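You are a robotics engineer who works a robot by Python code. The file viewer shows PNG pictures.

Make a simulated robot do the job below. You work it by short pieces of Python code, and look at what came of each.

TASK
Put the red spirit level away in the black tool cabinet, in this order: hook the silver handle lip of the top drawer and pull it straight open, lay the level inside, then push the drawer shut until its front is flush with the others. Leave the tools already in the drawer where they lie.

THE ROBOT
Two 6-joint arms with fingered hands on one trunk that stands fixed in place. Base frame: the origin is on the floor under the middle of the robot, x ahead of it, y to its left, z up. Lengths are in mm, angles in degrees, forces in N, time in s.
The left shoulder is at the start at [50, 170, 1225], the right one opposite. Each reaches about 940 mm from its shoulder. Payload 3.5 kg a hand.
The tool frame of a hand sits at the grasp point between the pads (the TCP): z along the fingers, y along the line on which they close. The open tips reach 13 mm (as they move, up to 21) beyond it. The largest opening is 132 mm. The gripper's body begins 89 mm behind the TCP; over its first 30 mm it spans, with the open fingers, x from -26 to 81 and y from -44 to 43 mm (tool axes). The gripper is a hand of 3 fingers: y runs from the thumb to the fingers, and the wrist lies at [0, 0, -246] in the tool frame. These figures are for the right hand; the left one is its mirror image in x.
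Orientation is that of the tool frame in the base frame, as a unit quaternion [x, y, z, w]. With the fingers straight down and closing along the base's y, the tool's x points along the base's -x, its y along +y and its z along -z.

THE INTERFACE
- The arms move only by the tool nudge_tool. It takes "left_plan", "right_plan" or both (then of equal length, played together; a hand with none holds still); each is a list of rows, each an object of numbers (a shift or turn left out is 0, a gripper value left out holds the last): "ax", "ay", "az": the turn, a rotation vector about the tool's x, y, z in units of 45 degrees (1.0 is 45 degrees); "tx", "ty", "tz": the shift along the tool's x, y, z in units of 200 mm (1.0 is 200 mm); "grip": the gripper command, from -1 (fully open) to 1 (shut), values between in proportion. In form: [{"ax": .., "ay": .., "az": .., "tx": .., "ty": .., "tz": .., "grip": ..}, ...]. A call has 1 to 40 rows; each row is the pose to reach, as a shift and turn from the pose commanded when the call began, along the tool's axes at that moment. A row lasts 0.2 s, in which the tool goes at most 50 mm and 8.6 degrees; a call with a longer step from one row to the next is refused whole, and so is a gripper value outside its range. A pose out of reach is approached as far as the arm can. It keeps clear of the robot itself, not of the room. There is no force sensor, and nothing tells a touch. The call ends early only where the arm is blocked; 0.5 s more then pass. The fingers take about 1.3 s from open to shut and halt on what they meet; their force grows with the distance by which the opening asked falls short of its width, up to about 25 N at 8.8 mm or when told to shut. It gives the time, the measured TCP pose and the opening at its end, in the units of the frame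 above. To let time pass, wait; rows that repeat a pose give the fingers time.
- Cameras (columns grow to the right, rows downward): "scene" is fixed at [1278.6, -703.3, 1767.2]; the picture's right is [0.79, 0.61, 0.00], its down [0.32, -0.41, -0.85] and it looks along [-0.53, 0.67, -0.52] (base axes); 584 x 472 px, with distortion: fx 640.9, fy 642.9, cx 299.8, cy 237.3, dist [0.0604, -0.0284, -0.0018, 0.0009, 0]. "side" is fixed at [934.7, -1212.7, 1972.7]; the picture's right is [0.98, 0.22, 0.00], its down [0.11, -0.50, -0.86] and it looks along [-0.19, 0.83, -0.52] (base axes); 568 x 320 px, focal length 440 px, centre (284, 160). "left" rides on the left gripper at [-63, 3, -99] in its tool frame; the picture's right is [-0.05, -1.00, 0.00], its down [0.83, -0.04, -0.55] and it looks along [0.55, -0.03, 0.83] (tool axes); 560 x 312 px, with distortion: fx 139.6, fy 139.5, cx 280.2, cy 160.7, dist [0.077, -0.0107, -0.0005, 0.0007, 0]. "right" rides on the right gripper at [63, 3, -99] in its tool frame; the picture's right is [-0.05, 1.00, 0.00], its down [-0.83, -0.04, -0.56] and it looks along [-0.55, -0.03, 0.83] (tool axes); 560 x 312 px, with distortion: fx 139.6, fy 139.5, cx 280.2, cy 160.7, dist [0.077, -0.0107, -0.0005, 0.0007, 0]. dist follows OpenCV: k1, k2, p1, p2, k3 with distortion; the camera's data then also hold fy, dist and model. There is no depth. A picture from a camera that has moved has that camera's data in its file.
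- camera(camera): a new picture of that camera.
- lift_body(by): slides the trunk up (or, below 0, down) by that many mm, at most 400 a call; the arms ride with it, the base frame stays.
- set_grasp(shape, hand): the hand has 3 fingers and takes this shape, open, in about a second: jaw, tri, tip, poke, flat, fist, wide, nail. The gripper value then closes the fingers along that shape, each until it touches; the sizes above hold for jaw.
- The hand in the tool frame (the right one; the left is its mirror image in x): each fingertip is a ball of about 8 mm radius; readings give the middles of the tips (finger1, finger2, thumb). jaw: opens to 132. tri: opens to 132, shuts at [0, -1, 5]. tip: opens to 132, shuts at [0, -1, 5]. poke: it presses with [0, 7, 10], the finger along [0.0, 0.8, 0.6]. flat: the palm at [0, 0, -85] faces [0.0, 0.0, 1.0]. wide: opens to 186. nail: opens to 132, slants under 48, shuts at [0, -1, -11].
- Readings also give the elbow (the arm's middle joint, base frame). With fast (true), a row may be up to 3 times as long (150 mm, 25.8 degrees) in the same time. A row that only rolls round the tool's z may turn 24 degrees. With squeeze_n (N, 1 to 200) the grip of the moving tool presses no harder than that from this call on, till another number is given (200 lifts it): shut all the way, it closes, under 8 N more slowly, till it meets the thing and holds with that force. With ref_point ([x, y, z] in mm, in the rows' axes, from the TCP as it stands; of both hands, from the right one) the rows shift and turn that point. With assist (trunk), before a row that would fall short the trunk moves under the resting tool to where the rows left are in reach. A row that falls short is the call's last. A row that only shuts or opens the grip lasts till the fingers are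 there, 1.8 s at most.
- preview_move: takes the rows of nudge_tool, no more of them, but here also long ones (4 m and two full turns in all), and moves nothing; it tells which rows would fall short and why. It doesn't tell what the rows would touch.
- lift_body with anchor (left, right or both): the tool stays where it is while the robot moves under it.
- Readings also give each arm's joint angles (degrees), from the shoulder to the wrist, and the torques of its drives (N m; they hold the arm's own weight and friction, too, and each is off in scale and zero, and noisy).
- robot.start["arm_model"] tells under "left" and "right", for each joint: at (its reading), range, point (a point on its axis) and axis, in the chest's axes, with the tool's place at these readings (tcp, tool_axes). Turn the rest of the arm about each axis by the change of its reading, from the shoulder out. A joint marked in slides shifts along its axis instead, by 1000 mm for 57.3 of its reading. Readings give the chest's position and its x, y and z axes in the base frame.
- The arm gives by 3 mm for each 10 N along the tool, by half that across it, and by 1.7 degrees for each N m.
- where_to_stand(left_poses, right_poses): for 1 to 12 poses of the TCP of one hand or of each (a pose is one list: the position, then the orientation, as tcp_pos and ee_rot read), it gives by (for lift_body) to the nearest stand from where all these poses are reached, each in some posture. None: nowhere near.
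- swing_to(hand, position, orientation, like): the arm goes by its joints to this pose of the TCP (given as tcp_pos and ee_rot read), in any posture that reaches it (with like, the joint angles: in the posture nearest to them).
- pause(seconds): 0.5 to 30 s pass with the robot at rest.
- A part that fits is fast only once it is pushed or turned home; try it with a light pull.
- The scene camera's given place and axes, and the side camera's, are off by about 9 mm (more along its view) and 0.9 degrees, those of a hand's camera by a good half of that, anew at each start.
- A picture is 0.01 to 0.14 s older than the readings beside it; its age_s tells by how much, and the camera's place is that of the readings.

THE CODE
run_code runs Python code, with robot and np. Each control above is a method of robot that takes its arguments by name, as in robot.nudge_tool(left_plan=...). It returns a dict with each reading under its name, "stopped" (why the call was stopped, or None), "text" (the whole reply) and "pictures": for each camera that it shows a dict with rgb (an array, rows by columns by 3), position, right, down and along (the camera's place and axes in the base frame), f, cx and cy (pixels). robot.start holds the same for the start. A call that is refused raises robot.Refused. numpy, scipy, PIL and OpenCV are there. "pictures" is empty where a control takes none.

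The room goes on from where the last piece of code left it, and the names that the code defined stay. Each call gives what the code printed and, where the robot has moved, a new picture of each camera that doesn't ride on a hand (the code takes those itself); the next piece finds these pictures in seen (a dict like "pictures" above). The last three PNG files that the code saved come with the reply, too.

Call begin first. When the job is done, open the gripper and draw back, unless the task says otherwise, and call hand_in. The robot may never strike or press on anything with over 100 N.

Request:
begin()

```text
The code runs in /workdir/runs/start0.
clock: 0.0
left_tcp_pos: [493.9, 455.5, 1229.8]
left_ee_rot: [0.001, 1.0, 0.001, 0.002]
left_width: 131.7
left_shape: jaw
left_fingertips: [[-11.4, 73.9, 4.7], [12.4, 73.6, 6.0], [-0.1, -74.6, 3.7]]
left_joint angles: [32.6, 115.6, 0.0, 9.3, 0.0, -115.2, 57.4]
left_joint torques: [0.77, 12.47, -0.46, 10.06, 0.25, 0.09, -0.06]
left_elbow: [416.5, 407.8, 1433.9]
right_tcp_pos: [644.4, -4.3, 1193.0]
right_ee_rot: [-0.001, 1.0, -0.001, 0.001]
right_width: 132.0
right_shape: jaw
right_fingertips: [[12.0, 73.5, 5.1], [-11.8, 74.0, 4.9], [-0.4, -75.1, 3.5]]
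right_joint angles: [-15.7, 109.2, 0.0, 13.3, 0.0, -109.2, -74.4]
right_joint torques: [-1.15, 14.69, -0.25, 7.54, 0.03, -0.07, 0.06]
right_elbow: [553.2, -29.6, 1402.9]
trunk travel left (down, up): [-710.0, 0.0]
chest position: [0.9, 0.9, 1224.0]
chest axes: [[1.0, 0.0004, -0.001], [-0.0004, 1.0, -0.0006], [0.001, 0.0006, 1.0]]
at 0 s; pictures: scene, side
```

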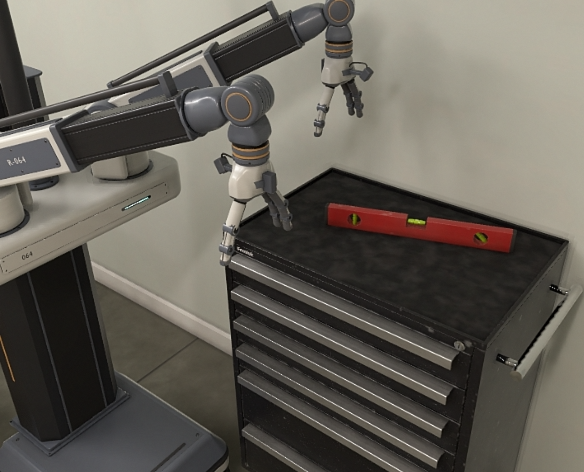

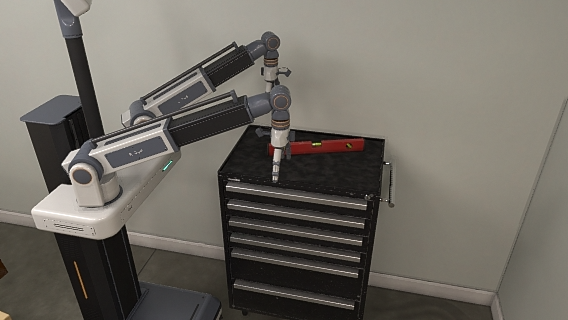

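```python
import numpy as np, cv2, json
from PIL import Image
print(robot.start.keys())
print(robot.start['arm_model'])
print(robot.start['text'])
P=robot.start['pictures']
for k,v in P.items():
    print(k,{a:b for a,b in v.items() if a!='rgb'})
def save(p,name,s=2,box=None):
    im=Image.fromarray(p['rgb'] if isinstance(p,dict) else p)
    if box: im=im.crop(box)
    im=im.resize((int(im.width*s),int(im.height*s)),Image.LANCZOS); im.save(name)
save(P['scene'],'scene.png',2.5)
r=robot.camera(camera='left'); save(r['pictures']['left'],'left.png',2.5); L0=r['pictures']['left']
print({a:b for a,b in L0.items() if a!='rgb'})
r=robot.camera(camera='right'); save(r['pictures']['right'],'right.png',2.5); R0=r['pictures']['right']
print({a:b for a,b in R0.items() if a!='rgb'})
print(r['text'])
```

```text
dict_keys(['stopped', 'text', 'clock', 'left_tcp_pos', 'left_ee_rot', 'left_width', 'left_shape', 'left_fingertips', 'left_joint angles', 'left_joint torques', 'left_elbow', 'right_tcp_pos', 'right_ee_rot', 'right_width', 'right_shape', 'right_fingertips', 'right_joint angles', 'right_joint torques', 'right_elbow', 'trunk travel left (down, up)', 'chest position', 'chest axes', 'pictures', 'arm_model'])
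{'left': {'at': [32.61, 115.61, 0.0, 9.3, 0.0, -115.17, 57.42], 'range': [[-107.0, 107.0], [38.0, 138.0], [0.0, 0.0], [0.0, 16.0], [-164.0, 164.0], [-115.0, 115.0], [-172.0, 172.0]], 'point': [[48.9, 169.4, -129.1], [48.8, 169.3, 0.9], [276.6, 315.0, 130.9], [415.0, 403.6, 209.9], [415.0, 403.6, 209.9], [491.0, 452.2, 253.2], [491.4, 452.5, 188.2]], 'axis': [[-0.001, -0.0006, 1.0], [0.5389, -0.8424, 0.0], [0.0, 0.0, 0.0], [0.7592, 0.4857, 0.4333], [-0.7592, -0.4857, -0.4333], [0.5389, -0.8424, 0.0], [-0.0074, -0.0048, 1.0]], 'slides': [False, False, False, True, False, False, False], 'tcp': [492.8, 453.3, 6.9], 'tool_axes': [[-1.0, -0.0004, -0.0074], [-0.0004, 1.0, 0.0048], [0.0074, 0.0048, -1.0]]}, 'right': {'at': [-15.67, 109.24, 0.0, 13.28, -0.05, -109.19, -74.4], 'range': [[-107.0, 107.0], [38.0, 138.0], [0.0, 0.0], [0.0, 16.0], [-164.0, 164.0], [-115.0, 115.0], [-172.0, 172.0]], 'point': [[48.9, -170.6, -129.3], [48.8, -170.7, 0.7], [321.4, -94.2, 99.9], [550.3, -30.0, 183.1], [550.3, -30.0, 183.1], [641.2, -4.6, 216.2], [641.3, -4.6, 151.2]], 'axis': [[0.001, 0.0006, -1.0], [0.2702, -0.9628, -0.0003], [0.0, 0.0, 0.0], [0.9087, 0.2549, 0.3306], [0.9087, 0.2549, 0.3306], [0.2699, -0.9629, 0.0005], [0.0021, 0.0001, -1.0]], 'slides': [False, False, False, True, False, False, False], 'tcp': [641.7, -4.5, -30.1], 'tool_axes': [[-1.0, -0.001, -0.0021], [-0.001, 1.0, 0.0001], [0.0021, 0.0001, -1.0]]}}
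clock: 0.0
left_tcp_pos: [493.9, 455.5, 1229.8]
left_ee_rot: [0.001, 1.0, 0.001, 0.002]
left_width: 131.7
left_shape: jaw
left_fingertips: [[-11.4, 73.9, 4.7], [12.4, 73.6, 6.0], [-0.1, -74.6, 3.7]]
left_joint angles: [32.6, 115.6, 0.0, 9.3, 0.0, -115.2, 57.4]
left_joint torques: [0.77, 12.47, -0.46, 10.06, 0.25, 0.09, -0.06]
left_elbow: [416.5, 407.8, 1433.9]
right_tcp_pos: [644.4, -4.3, 1193.0]
right_ee_rot: [-0.001, 1.0, -0.001, 0.001]
right_width: 132.0
right_shape: jaw
right_fingertips: [[12.0, 73.5, 5.1], [-11.8, 74.0, 4.9], [-0.4, -75.1, 3.5]]
right_joint angles: [-15.7, 109.2, 0.0, 13.3, 0.0, -109.2, -74.4]
right_joint torques: [-1.15, 14.69, -0.25, 7.54, 0.03, -0.07, 0.06]
right_elbow: [553.2, -29.6, 1402.9]
trunk travel left (down, up): [-710.0, 0.0]
chest position: [0.9, 0.9, 1224.0]
chest axes: [[1.0, 0.0004, -0.001], [-0.0004, 1.0, -0.0006], [0.001, 0.0006, 1.0]]
scene {'position': array([1278.6, -703.3, 1767.2]), 'right': array([0.7886, 0.6149, 0.    ]), 'down': array([ 0.3199, -0.4103, -0.854 ]), 'along': array([-0.5251,  0.6735, -0.5203]), 'f': 640.9, 'cx': 299.8, 'cy': 237.3, 'fy': 642.9, 'dist': array([ 0.0604, -0.0284, -0.0018,  0.0009,  0.    ]), 'model': 'radial', 'age_s': 0.024}
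right {'position': array([5.8160e+02, 2.0000e-01, 1.2905e+03]), 'right': array([ 5.220e-02,  9.986e-01, -7.000e-04]), 'down': array([ 0.8312, -0.043 ,  0.5542]), 'along': array([ 0.5535, -0.0295, -0.8323]), 'f': 139.6, 'cx': 280.2, 'cy': 160.7, 'fy': 139.5, 'dist': array([ 0.077 , -0.0107, -0.0005,  0.0007,  0.    ]), 'model': 'radial', 'age_s': 0.037}
left {'position': array([ 556.4,  458. , 1328.2]), 'right': array([ 0.0523, -0.9986, -0.0035]), 'down': array([-0.8327, -0.0455,  0.5517]), 'along': array([-0.5511, -0.0259, -0.834 ]), 'f': 139.6, 'cx': 280.2, 'cy': 160.7, 'fy': 139.5, 'dist': array([ 0.077 , -0.0107, -0.0005,  0.0007,  0.    ]), 'model': 'radial', 'age_s': 0.039}
side {'position': array([  934.7, -1212.7,  1972.7]), 'right': array([0.9754, 0.2204, 0.    ]), 'down': array([ 0.114 , -0.5046, -0.8558]), 'along': array([-0.1886,  0.8348, -0.5173]), 'f': 439.6, 'cx': 284.0, 'cy': 160.0, 'age_s': 0.033}
{'position': array([ 556.4,  458. , 1328.2]), 'right': array([ 0.0523, -0.9986, -0.0035]), 'down': array([-0.8327, -0.0455,  0.5517]), 'along': array([-0.5511, -0.0259, -0.834 ]), 'f': 139.6, 'cx': 280.2, 'cy': 160.7, 'fy': 139.5, 'dist': array([ 0.077 , -0.0107, -0.0005,  0.0007,  0.    ]), 'model': 'radial', 'age_s': 0.039}
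{'position': array([5.8160e+02, 2.0000e-01, 1.2905e+03]), 'right': array([ 5.220e-02,  9.986e-01, -7.000e-04]), 'down': array([ 0.8312, -0.043 ,  0.5542]), 'along': array([ 0.5535, -0.0295, -0.8323]), 'f': 139.6, 'cx': 280.2, 'cy': 160.7, 'fy': 139.5, 'dist': array([ 0.077 , -0.0107, -0.0005,  0.0007,  0.    ]), 'model': 'radial', 'age_s': 0.037}
taken
at 0 s; pictures: scene.png, left.png, right.png
```

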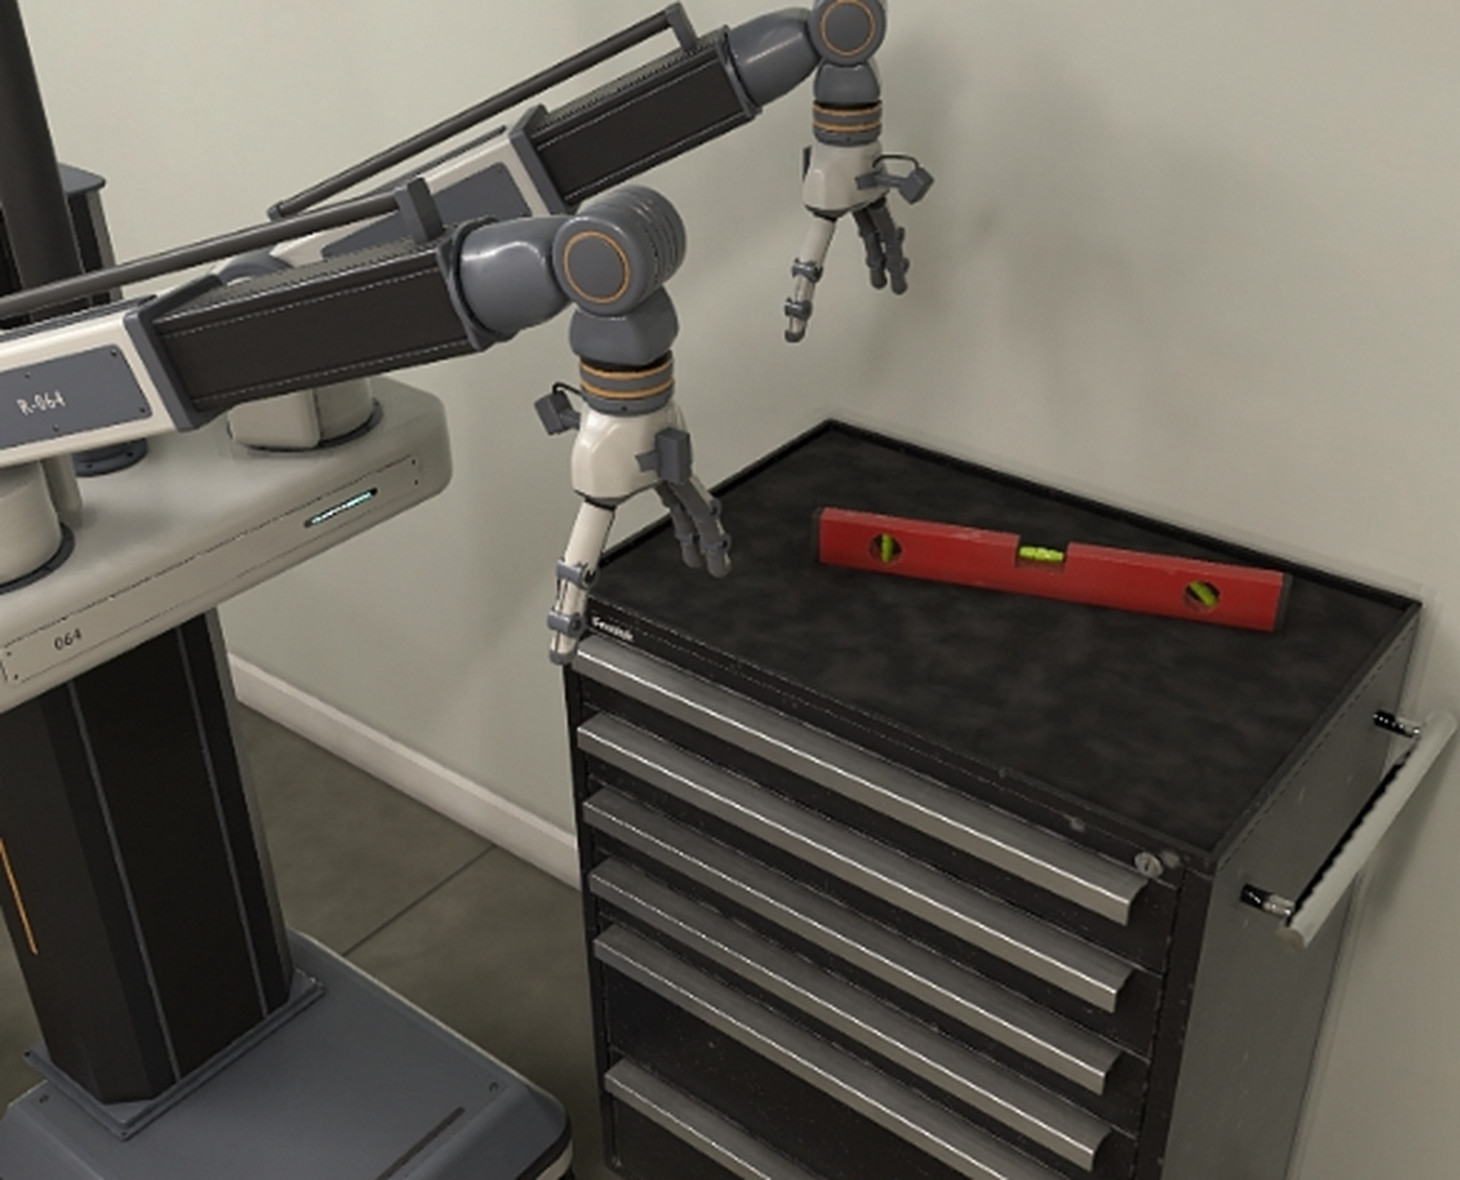

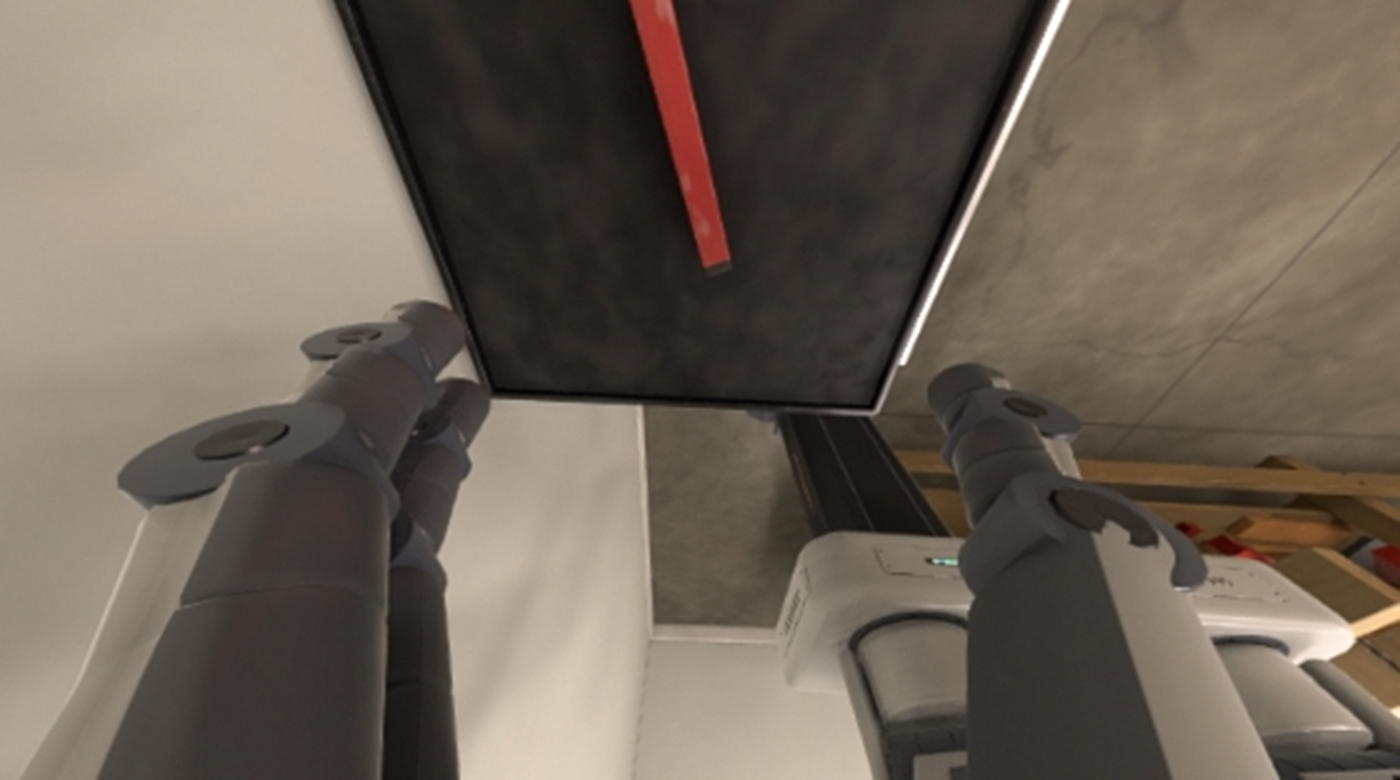

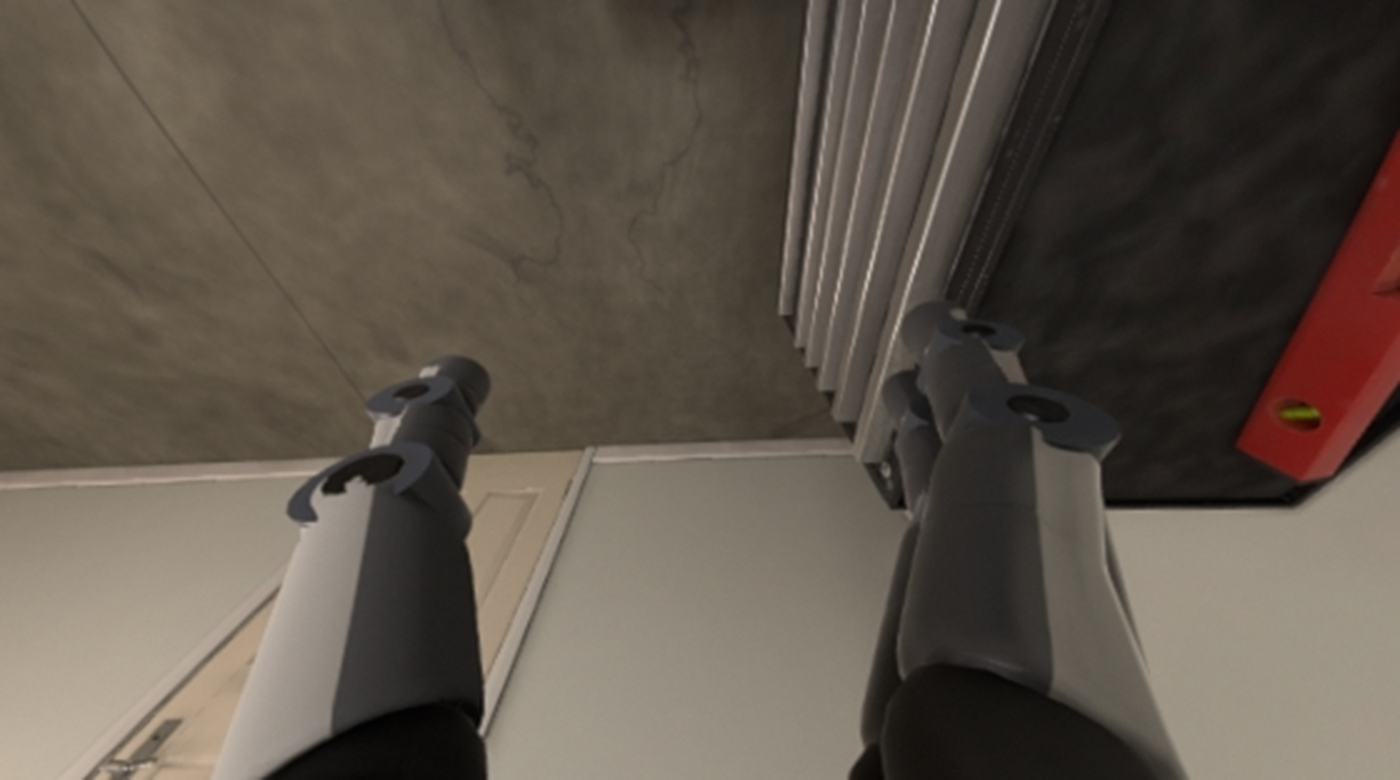

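```python
from scipy.spatial.transform import Rotation as Rot
from scipy.optimize import least_squares
def K(p):
    return np.array([[p['f'],0,p['cx']],[0,p.get('fy',p['f']),p['cy']],[0,0,1.]]), np.array(p.get('dist',np.zeros(5)),float)
def Rm(p):
    M=np.array([p['right'],p['down'],p['along']],float)
    U,S,Vt=np.linalg.svd(M); return U@Vt
def proj(p,X):
    X=np.atleast_2d(np.array(X,float)); k,d=K(p)
    c=(X-p['position'])@Rm(p).T
    return cv2.projectPoints(c,np.zeros(3),np.zeros(3),k,d)[0].reshape(-1,2)
def ray(p,uv):
    k,d=K(p)
    n=cv2.undistortPointsIter(np.array([[uv]],float),k,d,None,None,(cv2.TERM_CRITERIA_COUNT|cv2.TERM_CRITERIA_EPS,100,1e-9)).ravel()
    v=Rm(p).T@np.array([n[0],n[1],1.]); return np.array(p['position'],float),v/np.linalg.norm(v)
def tri(*obs):
    A=np.zeros((3,3));b=np.zeros(3);rs=[]
    for p,uv in obs:
        o,v=ray(p,uv);M=np.eye(3)-np.outer(v,v);A+=M;b+=M@o;rs.append((o,M))
    X=np.linalg.solve(A,b); return X.round(1),[round(float(np.linalg.norm(M@(X-o))),1) for o,M in rs]
def onplane(p,uv,ax,val):
    o,v=ray(p,uv); t=(val-o[ax])/v[ax]; return (o+t*v).round(1)
def zoom(p,name,box,s=6,gamma=1.0,grid=10,pts=None):
    from PIL import ImageDraw
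    a=(255*(p['rgb']/255.)**gamma).astype(np.uint8)
    im=Image.fromarray(a).crop(box); im=im.resize((im.width*s,im.height*s),Image.BICUBIC)
    d=ImageDraw.Draw(im)
    if grid:
        for x in range((box[0]//grid+1)*grid,box[2],grid):
            X=(x-box[0]+.5)*s; d.line([(X,0),(X,8)],fill=(0,255,255)); d.text((X+2,8),str(x),fill=(0,255,255))
        for y in range((box[1]//grid+1)*grid,box[3],grid):
            Y=(y-box[1]+.5)*s; d.line([(0,Y),(8,Y)],fill=(0,255,255)); d.text((10,Y-5),str(y),fill=(0,255,255))
    if pts is not None:
        for u,v in pts:
            X=(u-box[0]+.5)*s;Y=(v-box[1]+.5)*s; d.ellipse([X-3,Y-3,X+3,Y+3],outline=(0,255,0))
    im.save(name)
S0=P['scene'];D0=P['side']
zoom(S0,'a.png',(400,280,584,472),7,0.7)
zoom(S0,'b.png',(200,150,584,380),4,0.7,20)
zoom(D0,'c.png',(200,110,410,320),6,0.7)
```

```text
at 0 s; pictures: a.png, b.png, c.png
```

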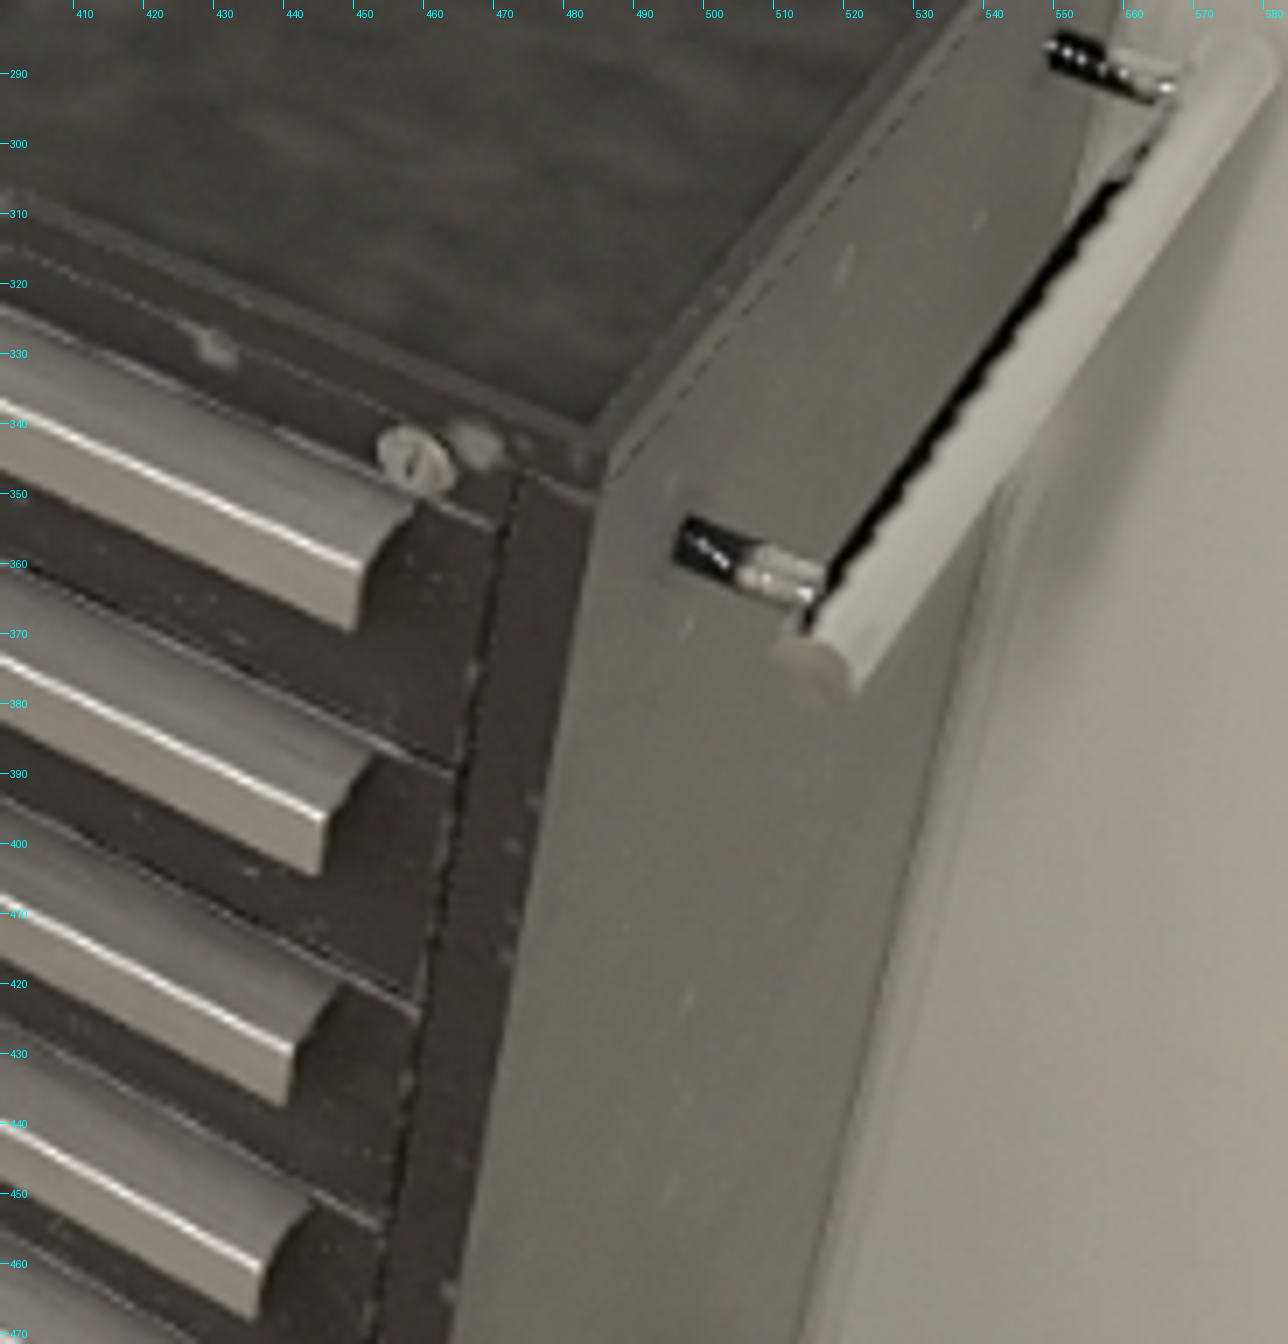

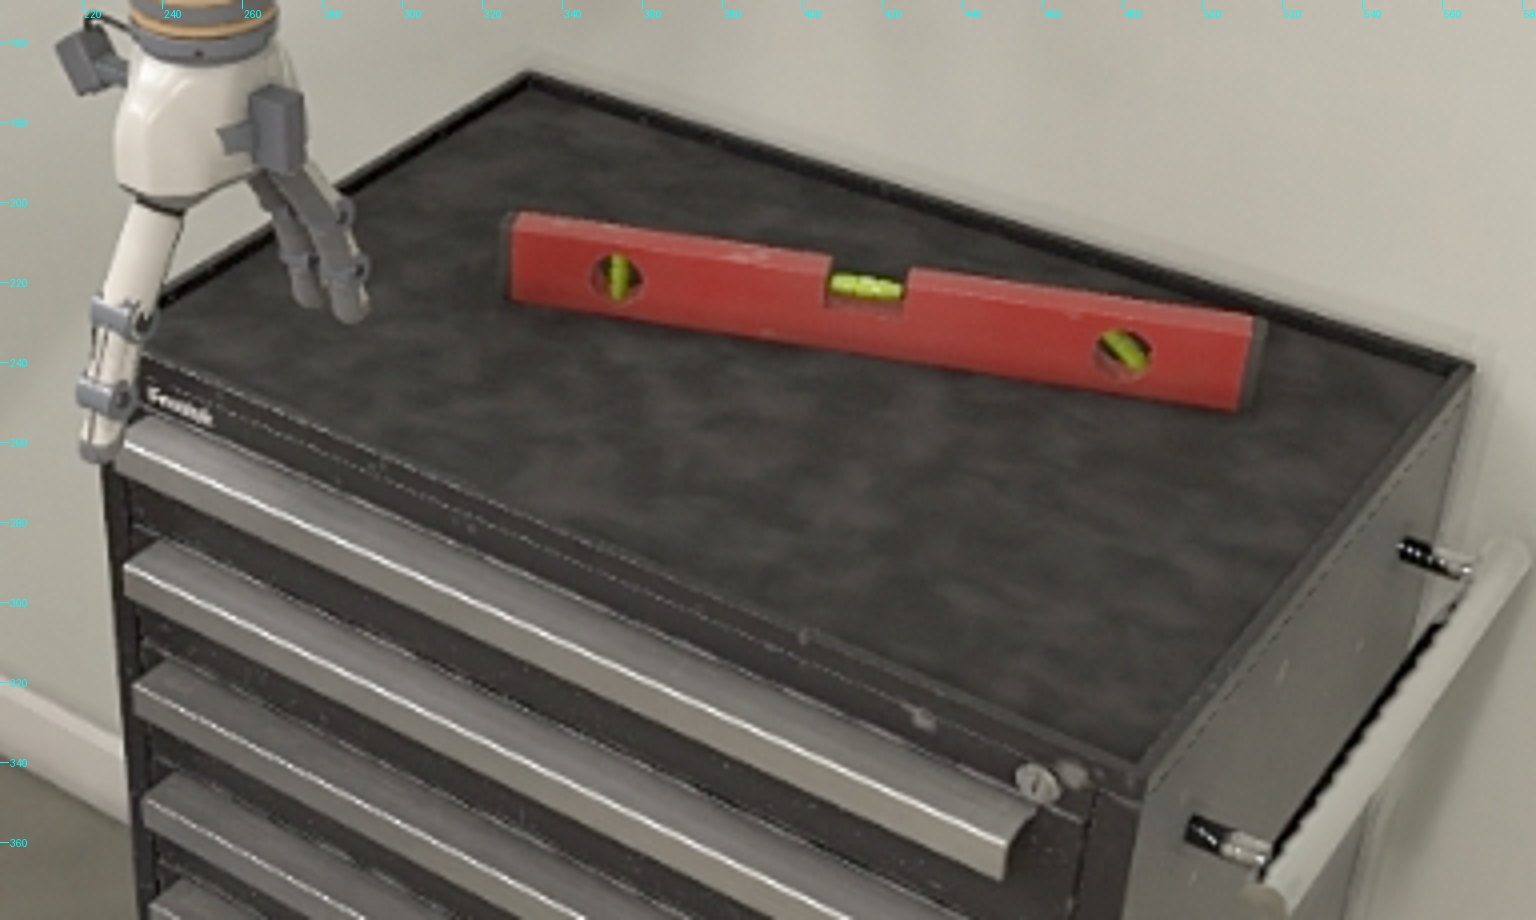

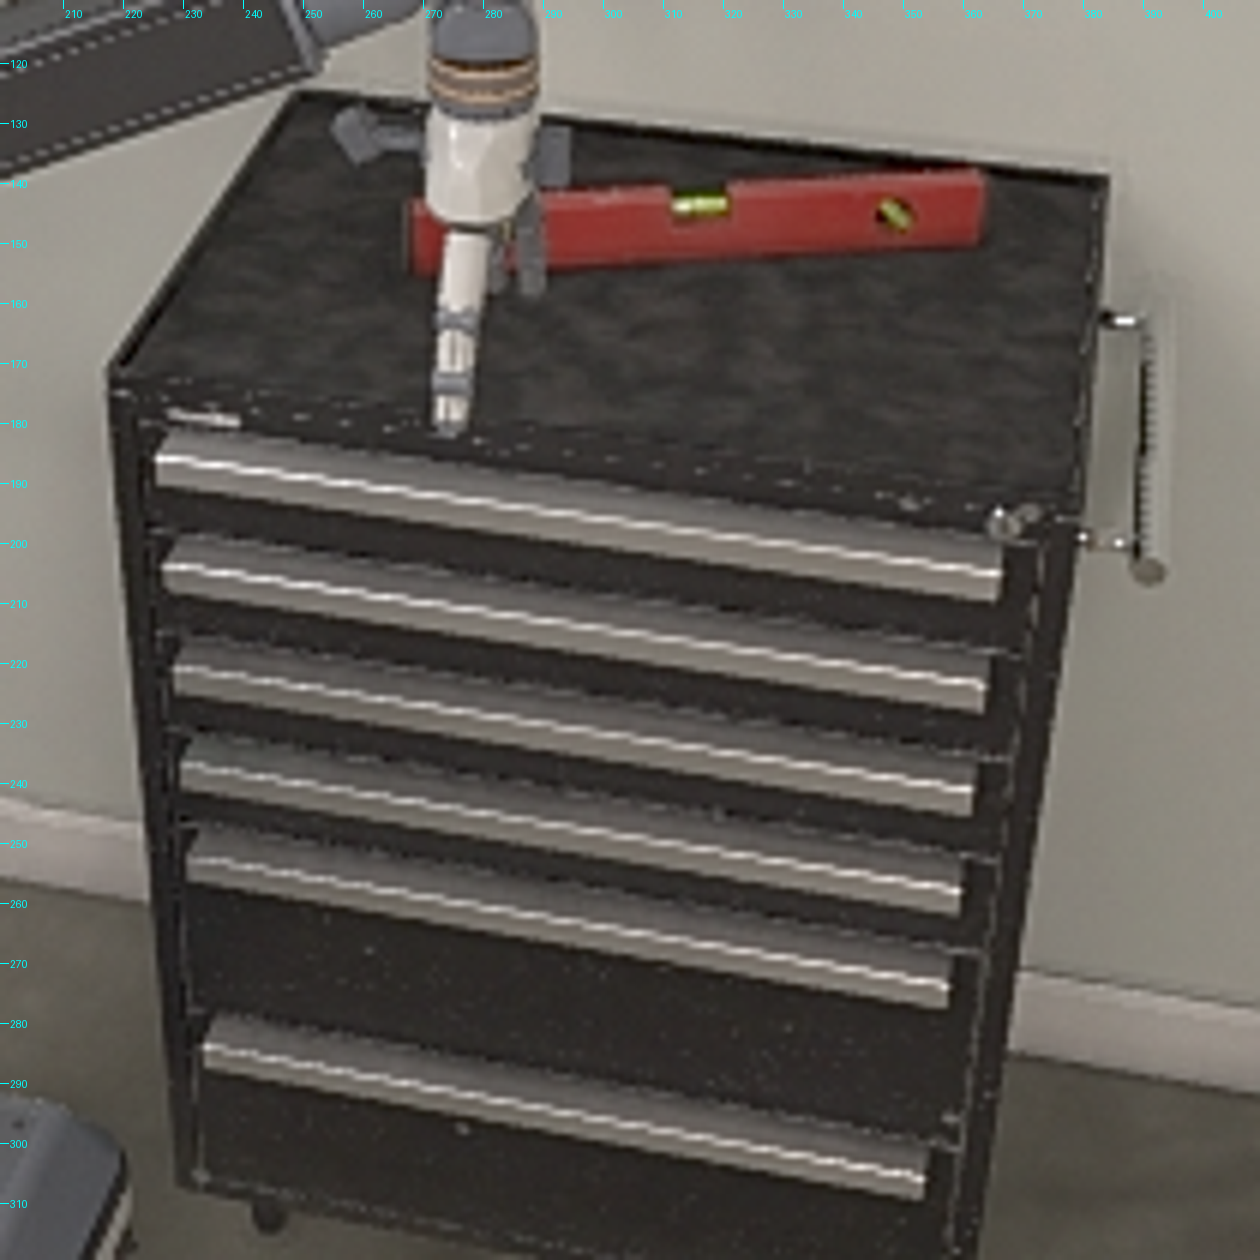

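```python
print('back-left corner',tri((S0,(331.5,167)),(D0,(248.5,124.3))))
print('back-left corner',tri((S0,(331.5,167)),(D0,(248.5,124.3)),(L0,(491/2.5,399/2.5))))
print('front-left corner',tri((D0,(217.5,171)),(L0,(877/2.5,414/2.5))))
print('back-right',tri((S0,(568,241)),(D0,(384.3,138.7))))
print('back-right',tri((S0,(568,241)),(D0,(384.3,138.7)),(R0,(1296/2.5,506/2.5))))
print('front-right',tri((S0,(485.5,344)),(D0,(379.7,193))))
print('lip1 right top-front',tri((S0,(451,360.5)),(D0,(366.2,205.2))))
print('lip1 right bottom-front',tri((S0,(450,370)),(D0,(365.8,209.6))))
print('lip1 right bottom-front',tri((S0,(450,370)),(D0,(365.8,209.6)),(R0,(856/2.5,459/2.5))))
print('lip2 right top-front',tri((S0,(446,396.5)),(D0,(363.7,224))))
print('lip2 left top-front',tri((S0,(230.5,290.5)),(D0,(226.6,203.7))))
print('lip1 left top-front',tri((L0,(903/2.5,363/2.5)),(D0,(225.3,186))))
print('level right top',tri((S0,(512.5,229)),(D0,(363,139.5))))
print('level right bot',tri((S0,(509,251.8)),(D0,(362.2,150.2)),(R0,(1238/2.5,444/2.5))))
print('level left top',tri((S0,(327.5,205.5)),(D0,(268.2,143.7)),(L0,(731/2.5,261/2.5))))
print('level left bot',tri((S0,(327.2,224)),(D0,(268.2,155))))
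def Rq(q): return Rot.from_quat(q).as_matrix()
for h in ['left','right']:
    T=np.array(robot.start[h+'_tcp_pos']);R=Rq(robot.start[h+'_ee_rot'])
    tips=T+np.array(robot.start[h+'_fingertips'])@R.T
    print(h,proj(S0,tips),proj(D0,tips))
zoom(S0,'a.png',(200,180,320,280),8,0.7,pts=proj(S0,tips))
```

```text
back-left corner (array([331.4, 658.2, 993.4]), [2.5, 2.5])
back-left corner (array([317. , 688.4, 978.5]), [6.5, 4.6, 3.1])
front-left corner (array([322.1, 236.8, 982.8]), [0.1, 0.1])
back-right (array([ 992.6,  643.1, 1002.4]), [0.5, 0.5])
back-right (array([986.9, 696.4, 971. ]), [5.9, 7.9, 4.6])
front-right (array([989.4, 219.9, 986.9]), [0.3, 0.3])
lip1 right top-front (array([943.9, 183.8, 947.3]), [0.2, 0.2])
lip1 right bottom-front (array([944.7, 183.8, 925.1]), [0.5, 0.5])
lip1 right bottom-front (array([942. , 201.2, 912.2]), [4.2, 2.7, 2.8])
lip2 right top-front (array([943. , 189.9, 849.6]), [0.5, 0.5])
lip2 left top-front (array([370. , 189.3, 851.3]), [3.4, 3.4])
lip1 left top-front (array([366.5, 201.5, 936.6]), [1.1, 1.1])
level right top (array([ 897.8,  542.8, 1043. ]), [3.3, 3.3])
level right bot (array([892.5, 582.3, 961.2]), [5.1, 6.5, 4.1])
level left top (array([ 490.7,  428.2, 1023.9]), [8.1, 5.7, 4.4])
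level left bot (array([496.7, 409.2, 980.9]), [2.7, 2.7])
left [[362.63874539 113.85734229]
 [354.14983605 112.26081019]
 [321.38450559 131.514112  ]] [[276.05119562  94.0482454 ]
 [270.76393388  93.90179046]
 [264.75530939 107.41337339]]
right [[280.62510005 221.32276826]
 [291.07953117 225.1713979 ]
 [229.14920725 258.36825891]] [[280.41696015 157.27552302]
 [287.11596704 157.90799503]
 [273.72488897 180.4098063 ]]
at 0 s; pictures: a.png
```

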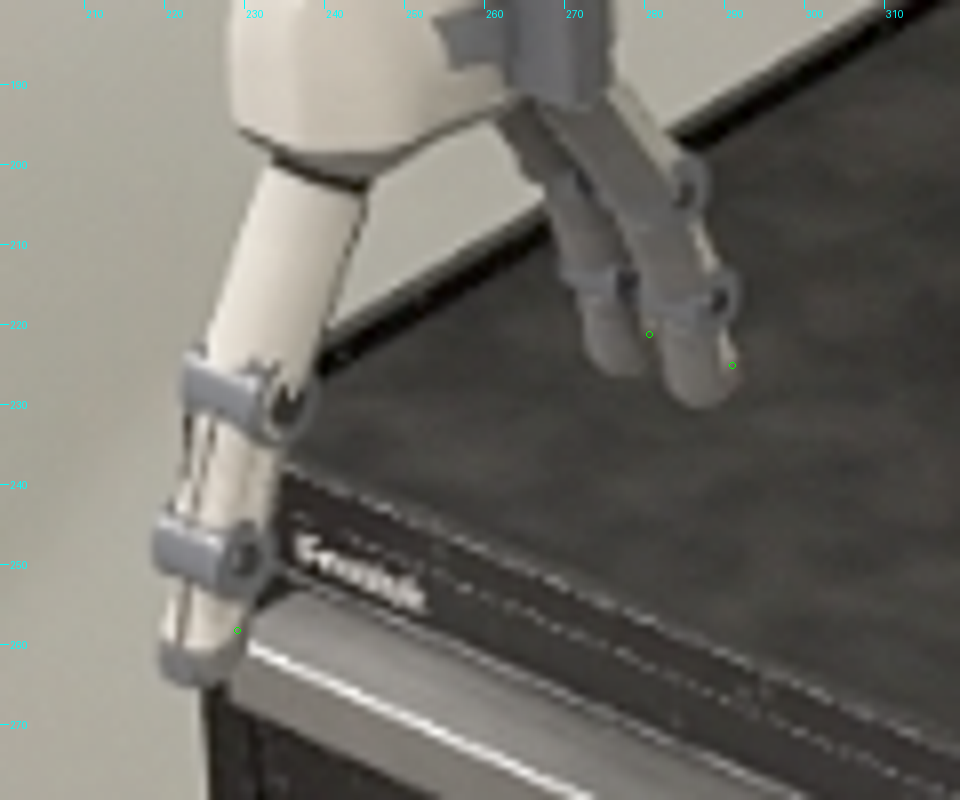

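```python
from scipy.spatial.transform import Slerp
ST=dict(robot.start)
def upd(r):
    for k,v in r.items():
        if k!='pictures': ST[k]=v
    return r
def pose(h): return np.array(ST[h+'_tcp_pos'],float),Rq(ST[h+'_ee_rot'])
CMD={h:pose(h) for h in ['left','right']}
def tips(h):
    T,R=pose(h); return T+np.array(ST[h+'_fingertips'])@R.T
def rows_for(h,way,step=25,astep=6,grip=None):
    p0,R0_=CMD[h]; rows=[]; pa,Ra=p0,R0_
    for pb,Rb in way:
        pb=np.array(pb,float); Rb=Ra if Rb is None else Rb
        rv=Rot.from_matrix(Ra.T@Rb).as_rotvec()
        n=max(1,int(np.ceil(max(np.linalg.norm(pb-pa)/step,np.degrees(np.linalg.norm(rv))/astep))))
        for i in range(1,n+1):
            p=pa+(pb-pa)*i/n; R=Ra@Rot.from_rotvec(rv*i/n).as_matrix()
            t=R0_.T@(p-p0)/200; a=np.degrees(Rot.from_matrix(R0_.T@R).as_rotvec())/45
            row=dict(ax=float(a[0]),ay=float(a[1]),az=float(a[2]),tx=float(t[0]),ty=float(t[1]),tz=float(t[2]))
            if grip is not None: row['grip']=float(grip)
            rows.append(row)
        pa,Ra=pb,Rb
    return rows,(pa,Ra)
def status(h):
    T,R=pose(h)
    print(h,'tcp',T,'z',R[:,2].round(3),'y',R[:,1].round(3),'w',ST[h+'_width'],'q',ST[h+'_joint angles'],'tau',ST[h+'_joint torques'],'chest',ST['chest position'][2],'stop',ST.get('stopped'))
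def go(h,p=None,R=None,step=25,astep=6,grip=None,way=None,quiet=False,**kw):
    if way is None: way=[(CMD[h][0] if p is None else p,R)]
    rows,end=rows_for(h,way,step,astep,grip)
    assert len(rows)<=40,len(rows)
    r=upd(robot.nudge_tool(**{h+'_plan':rows},**kw))
    T,Rr=pose(h)
    err=np.linalg.norm(T-end[0]); aerr=np.degrees(Rot.from_matrix(Rr.T@end[1]).magnitude())
    if r['stopped'] or err>12 or aerr>5:
        print('!! off target',err,aerr,r['stopped'],r['text']); CMD[h]=pose(h)
    else: CMD[h]=end
    if not quiet: print('err',(T-end[0]).round(1),round(aerr,2)); status(h)
    return r
def prev(h,way,step=50,astep=8):
    rows,end=rows_for(h,way,step,astep)
    return robot.preview_move(**{h+'_plan':rows})['text']
def cam(c,name=None,s=2.5):
    p=robot.camera(camera=c)['pictures'][c]
    if name: save(p,name,s)
    return p
def Rzy(z,y):
    z=np.array(z,float);z/=np.linalg.norm(z);y=np.array(y,float);y-=z*(y@z);y/=np.linalg.norm(y)
    return np.column_stack([np.cross(y,z),y,z])
def shape(h,s): return upd(robot.set_grasp(shape=s,hand=h))
def grip(h,g,**kw): return upd(robot.nudge_tool(**{h+'_plan':[{'grip':float(g)}]},**kw))
Rv=Rzy([0,0,-1],[0.79,0.61,0])
print(prev('right',[([680,-200,1250],Rv)]))
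r=go('right',[680,-200,1250],Rv,step=35)
print(r['text'])
```

```text
every row is in reach
right fingertips at the last pose, as now bent (base frame): [[730.0, -145.0, 1245.0], [744.0, -164.0, 1245.0], [619.0, -245.0, 1246.0]]
err [1.  0.4 0.4] 0.47
right tcp [ 681.  -199.6 1250.4] z [-0.004  0.006 -1.   ] y [0.789 0.614 0.001] w 132.0 q [2.8, 113.4, 0.0, 15.3, 0.2, -113.6, -40.5] tau [-0.93, 15.36, 0.0, 8.96, 0.07, -0.07, 0.03] chest 1223.9 stop None
clock: 3.1
left_tcp_pos: [495.5, 454.1, 1228.6]
left_ee_rot: [0.001, 1.0, 0.001, 0.002]
left_width: 131.7
left_shape: jaw
left_fingertips: [[-11.4, 73.9, 4.7], [12.4, 73.6, 6.0], [-0.1, -74.6, 3.7]]
left_joint angles: [32.6, 115.6, 0.0, 9.3, 0.0, -115.2, 57.4]
left_joint torques: [0.58, 12.7, -0.49, 9.44, 0.25, 0.13, -0.04]
left_elbow: [416.2, 403.2, 1435.1]
right_tcp_pos: [681.0, -199.6, 1250.4]
right_ee_rot: [0.439, 0.898, 0.002, -0.003]
right_width: 132.0
right_shape: jaw
right_fingertips: [[12.0, 73.5, 5.1], [-11.8, 74.0, 4.9], [-0.4, -75.1, 3.5]]
right_joint angles: [2.8, 113.4, 0.0, 15.3, 0.2, -113.6, -40.5]
right_joint torques: [-0.93, 15.36, 0.0, 8.96, 0.07, -0.07, 0.03]
right_elbow: [588.1, -195.1, 1460.3]
right joints allow a turn about the tool's z of: [210.0, -130.0]
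trunk travel left (down, up): [-710.0, 0.0]
chest position: [0.9, 0.6, 1223.9]
chest axes: [[1.0, 0.0, -0.001], [0.0, 1.0, -0.0003], [0.001, 0.0003, 1.0]]
at 3 s; pictures: scene, side
```

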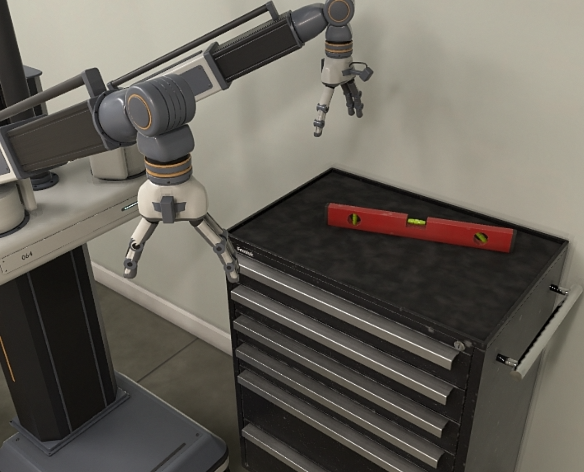

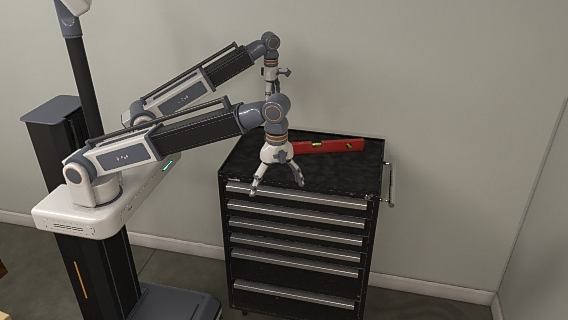

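```python
Rv=Rzy(S0['right'],S0['down'])
Rv2=Rzy(S0['right'],-S0['down'])
print(prev('right',[([840,-220,1420],Rv)]))
print(prev('right',[([840,-220,1420],Rv2)]))
```

```text
right hand would fall short: row 1, 2, 3, 4, 5, 6, 7, 8, 9, 10, 11, 12, 13, 14, 15, 16, 17, 18, 19, 20 (row 1: joint 3, 5 at its end (1 is at the shoulder); short by 6.0 mm and 3.0 degrees; another posture of the arm reaches the last pose; with assist the robot looks for a place from which the rows are in reach)
right fingertips at the last pose, as now bent (base frame): [[872.0, -255.0, 1363.0], [860.0, -239.0, 1350.0], [818.0, -187.0, 1484.0]]
every row is in reach
right fingertips at the last pose, as now bent (base frame): [[812.0, -179.0, 1477.0], [825.0, -195.0, 1489.0], [865.0, -248.0, 1356.0]]
at 3 s; pictures: scene, side
```

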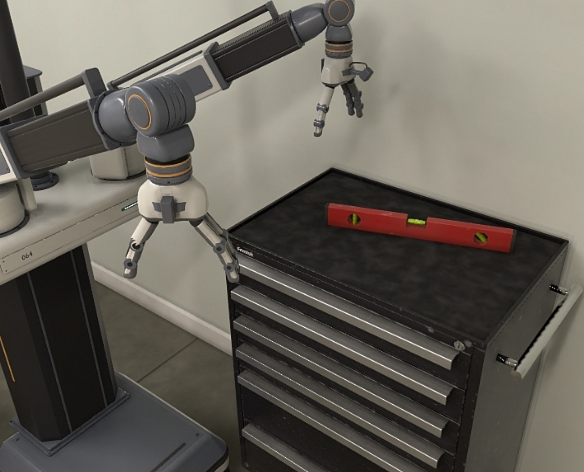

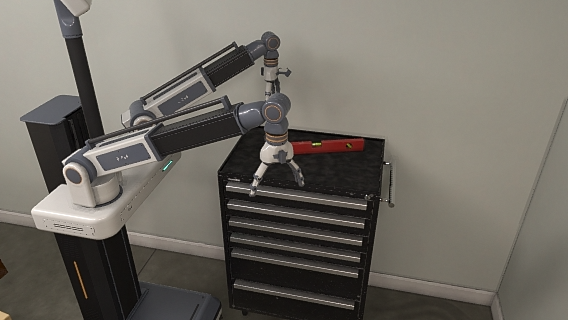

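```python
r=go('right',[840,-220,1420],Rv2,step=35)
from PIL import ImageDraw
shots=[]
def shot(label):
    p=cam('scene'); shots.append((label,p,pose('right'),ST['right_fingertips'])); print(label,ST['right_fingertips'],ST['right_width'])
for s,gs in [('jaw',[-1,0,1]),('poke',[-1,1]),('flat',[-1,1]),('fist',[-1,1]),('nail',[-1,0.3,0.7,1]),('tip',[0.3,1])]:
    shape('right',s)
    for g in gs:
        grip('right',g); shot(f'{s} {g}')
def sheet(items,name,cols=4,half=90,s=2):
    W=int(2*half*s); im=Image.new('RGB',(W*cols,W*((len(items)+cols-1)//cols)))
    for i,(label,p,(T,R),ft) in enumerate(items):
        u,v=proj(p,T-R[:,2]*50)[0].round().astype(int)
        c=Image.fromarray(p['rgb']).crop((u-half,v-half,u+half,v+half)).resize((W,W),Image.BICUBIC)
        ImageDraw.Draw(c).text((4,4),label,fill=(255,0,0)); im.paste(c,((i%cols)*W,(i//cols)*W))
    im.save(name)
sheet(shots[:9],'a.png',3,80,3);sheet(shots[9:],'b.png',3,80,3)
```

```text
err [-0.8 -0.6 -2.1] 0.38
right tcp [ 839.2 -220.6 1417.9] z [ 0.788  0.616 -0.002] y [-0.316  0.407  0.857] w 132.0 q [18.8, 107.2, 0.0, 13.6, 79.0, -58.5, -100.8] tau [-1.22, 15.18, -0.03, 6.71, 0.85, 0.42, 0.11] chest 1224.0 stop None
jaw -1 [[12.0, 73.5, 5.1], [-11.8, 74.0, 4.9], [-0.4, -75.1, 3.5]] 132.0
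jaw 0 [[11.6, 40.5, 4.8], [-11.9, 39.6, 5.2], [0.0, -42.2, 5.2]] 65.0
jaw 1 [[12.5, 3.5, 3.5], [-12.3, 3.7, 4.9], [-0.1, -1.7, 1.1]] 0.2
poke -1 [[12.5, 15.9, -20.2], [-11.8, 15.4, -20.2], [0.2, 26.8, -16.2]] 0.2
poke 1 [[12.5, 15.9, -20.2], [-11.8, 15.4, -20.2], [0.2, 26.8, -16.2]] 0.2
flat -1 [[12.1, 13.5, 15.0], [-12.3, 14.3, 15.6], [0.3, 20.1, 3.0]] 0.0
flat 1 [[12.1, 13.5, 15.0], [-12.3, 14.3, 15.6], [0.3, 20.1, 3.0]] 0.0
fist -1 [[12.2, -33.9, -74.9], [-11.9, -34.8, -74.7], [0.4, 9.3, -5.8]] 0.0
fist 1 [[12.2, -33.9, -74.9], [-12.4, -34.7, -76.3], [0.4, 9.3, -5.8]] 0.0
nail -1 [[11.7, -44.1, -29.0], [-12.0, -43.8, -28.2], [0.4, -28.0, 13.2]] 58.0
nail 0.3 [[11.9, -11.3, -28.8], [-12.5, -11.1, -28.7], [0.6, 18.3, -27.4]] 0.0
nail 0.7 [[11.9, -15.7, -28.0], [-12.1, -14.5, -26.9], [-0.2, 16.1, -26.2]] 0.0
nail 1 [[12.1, -16.7, -27.2], [-12.1, -15.7, -26.4], [0.4, 14.5, -20.7]] 0.0
tip 0.3 [[11.7, 30.4, 4.6], [-11.8, 31.1, 4.6], [-0.2, -31.5, 4.8]] 44.8
tip 1 [[12.1, 3.9, 4.8], [-13.0, 5.0, 4.6], [-0.2, -2.4, 3.9]] 0.0
at 43 s; pictures: scene, side, a.png, b.png
```

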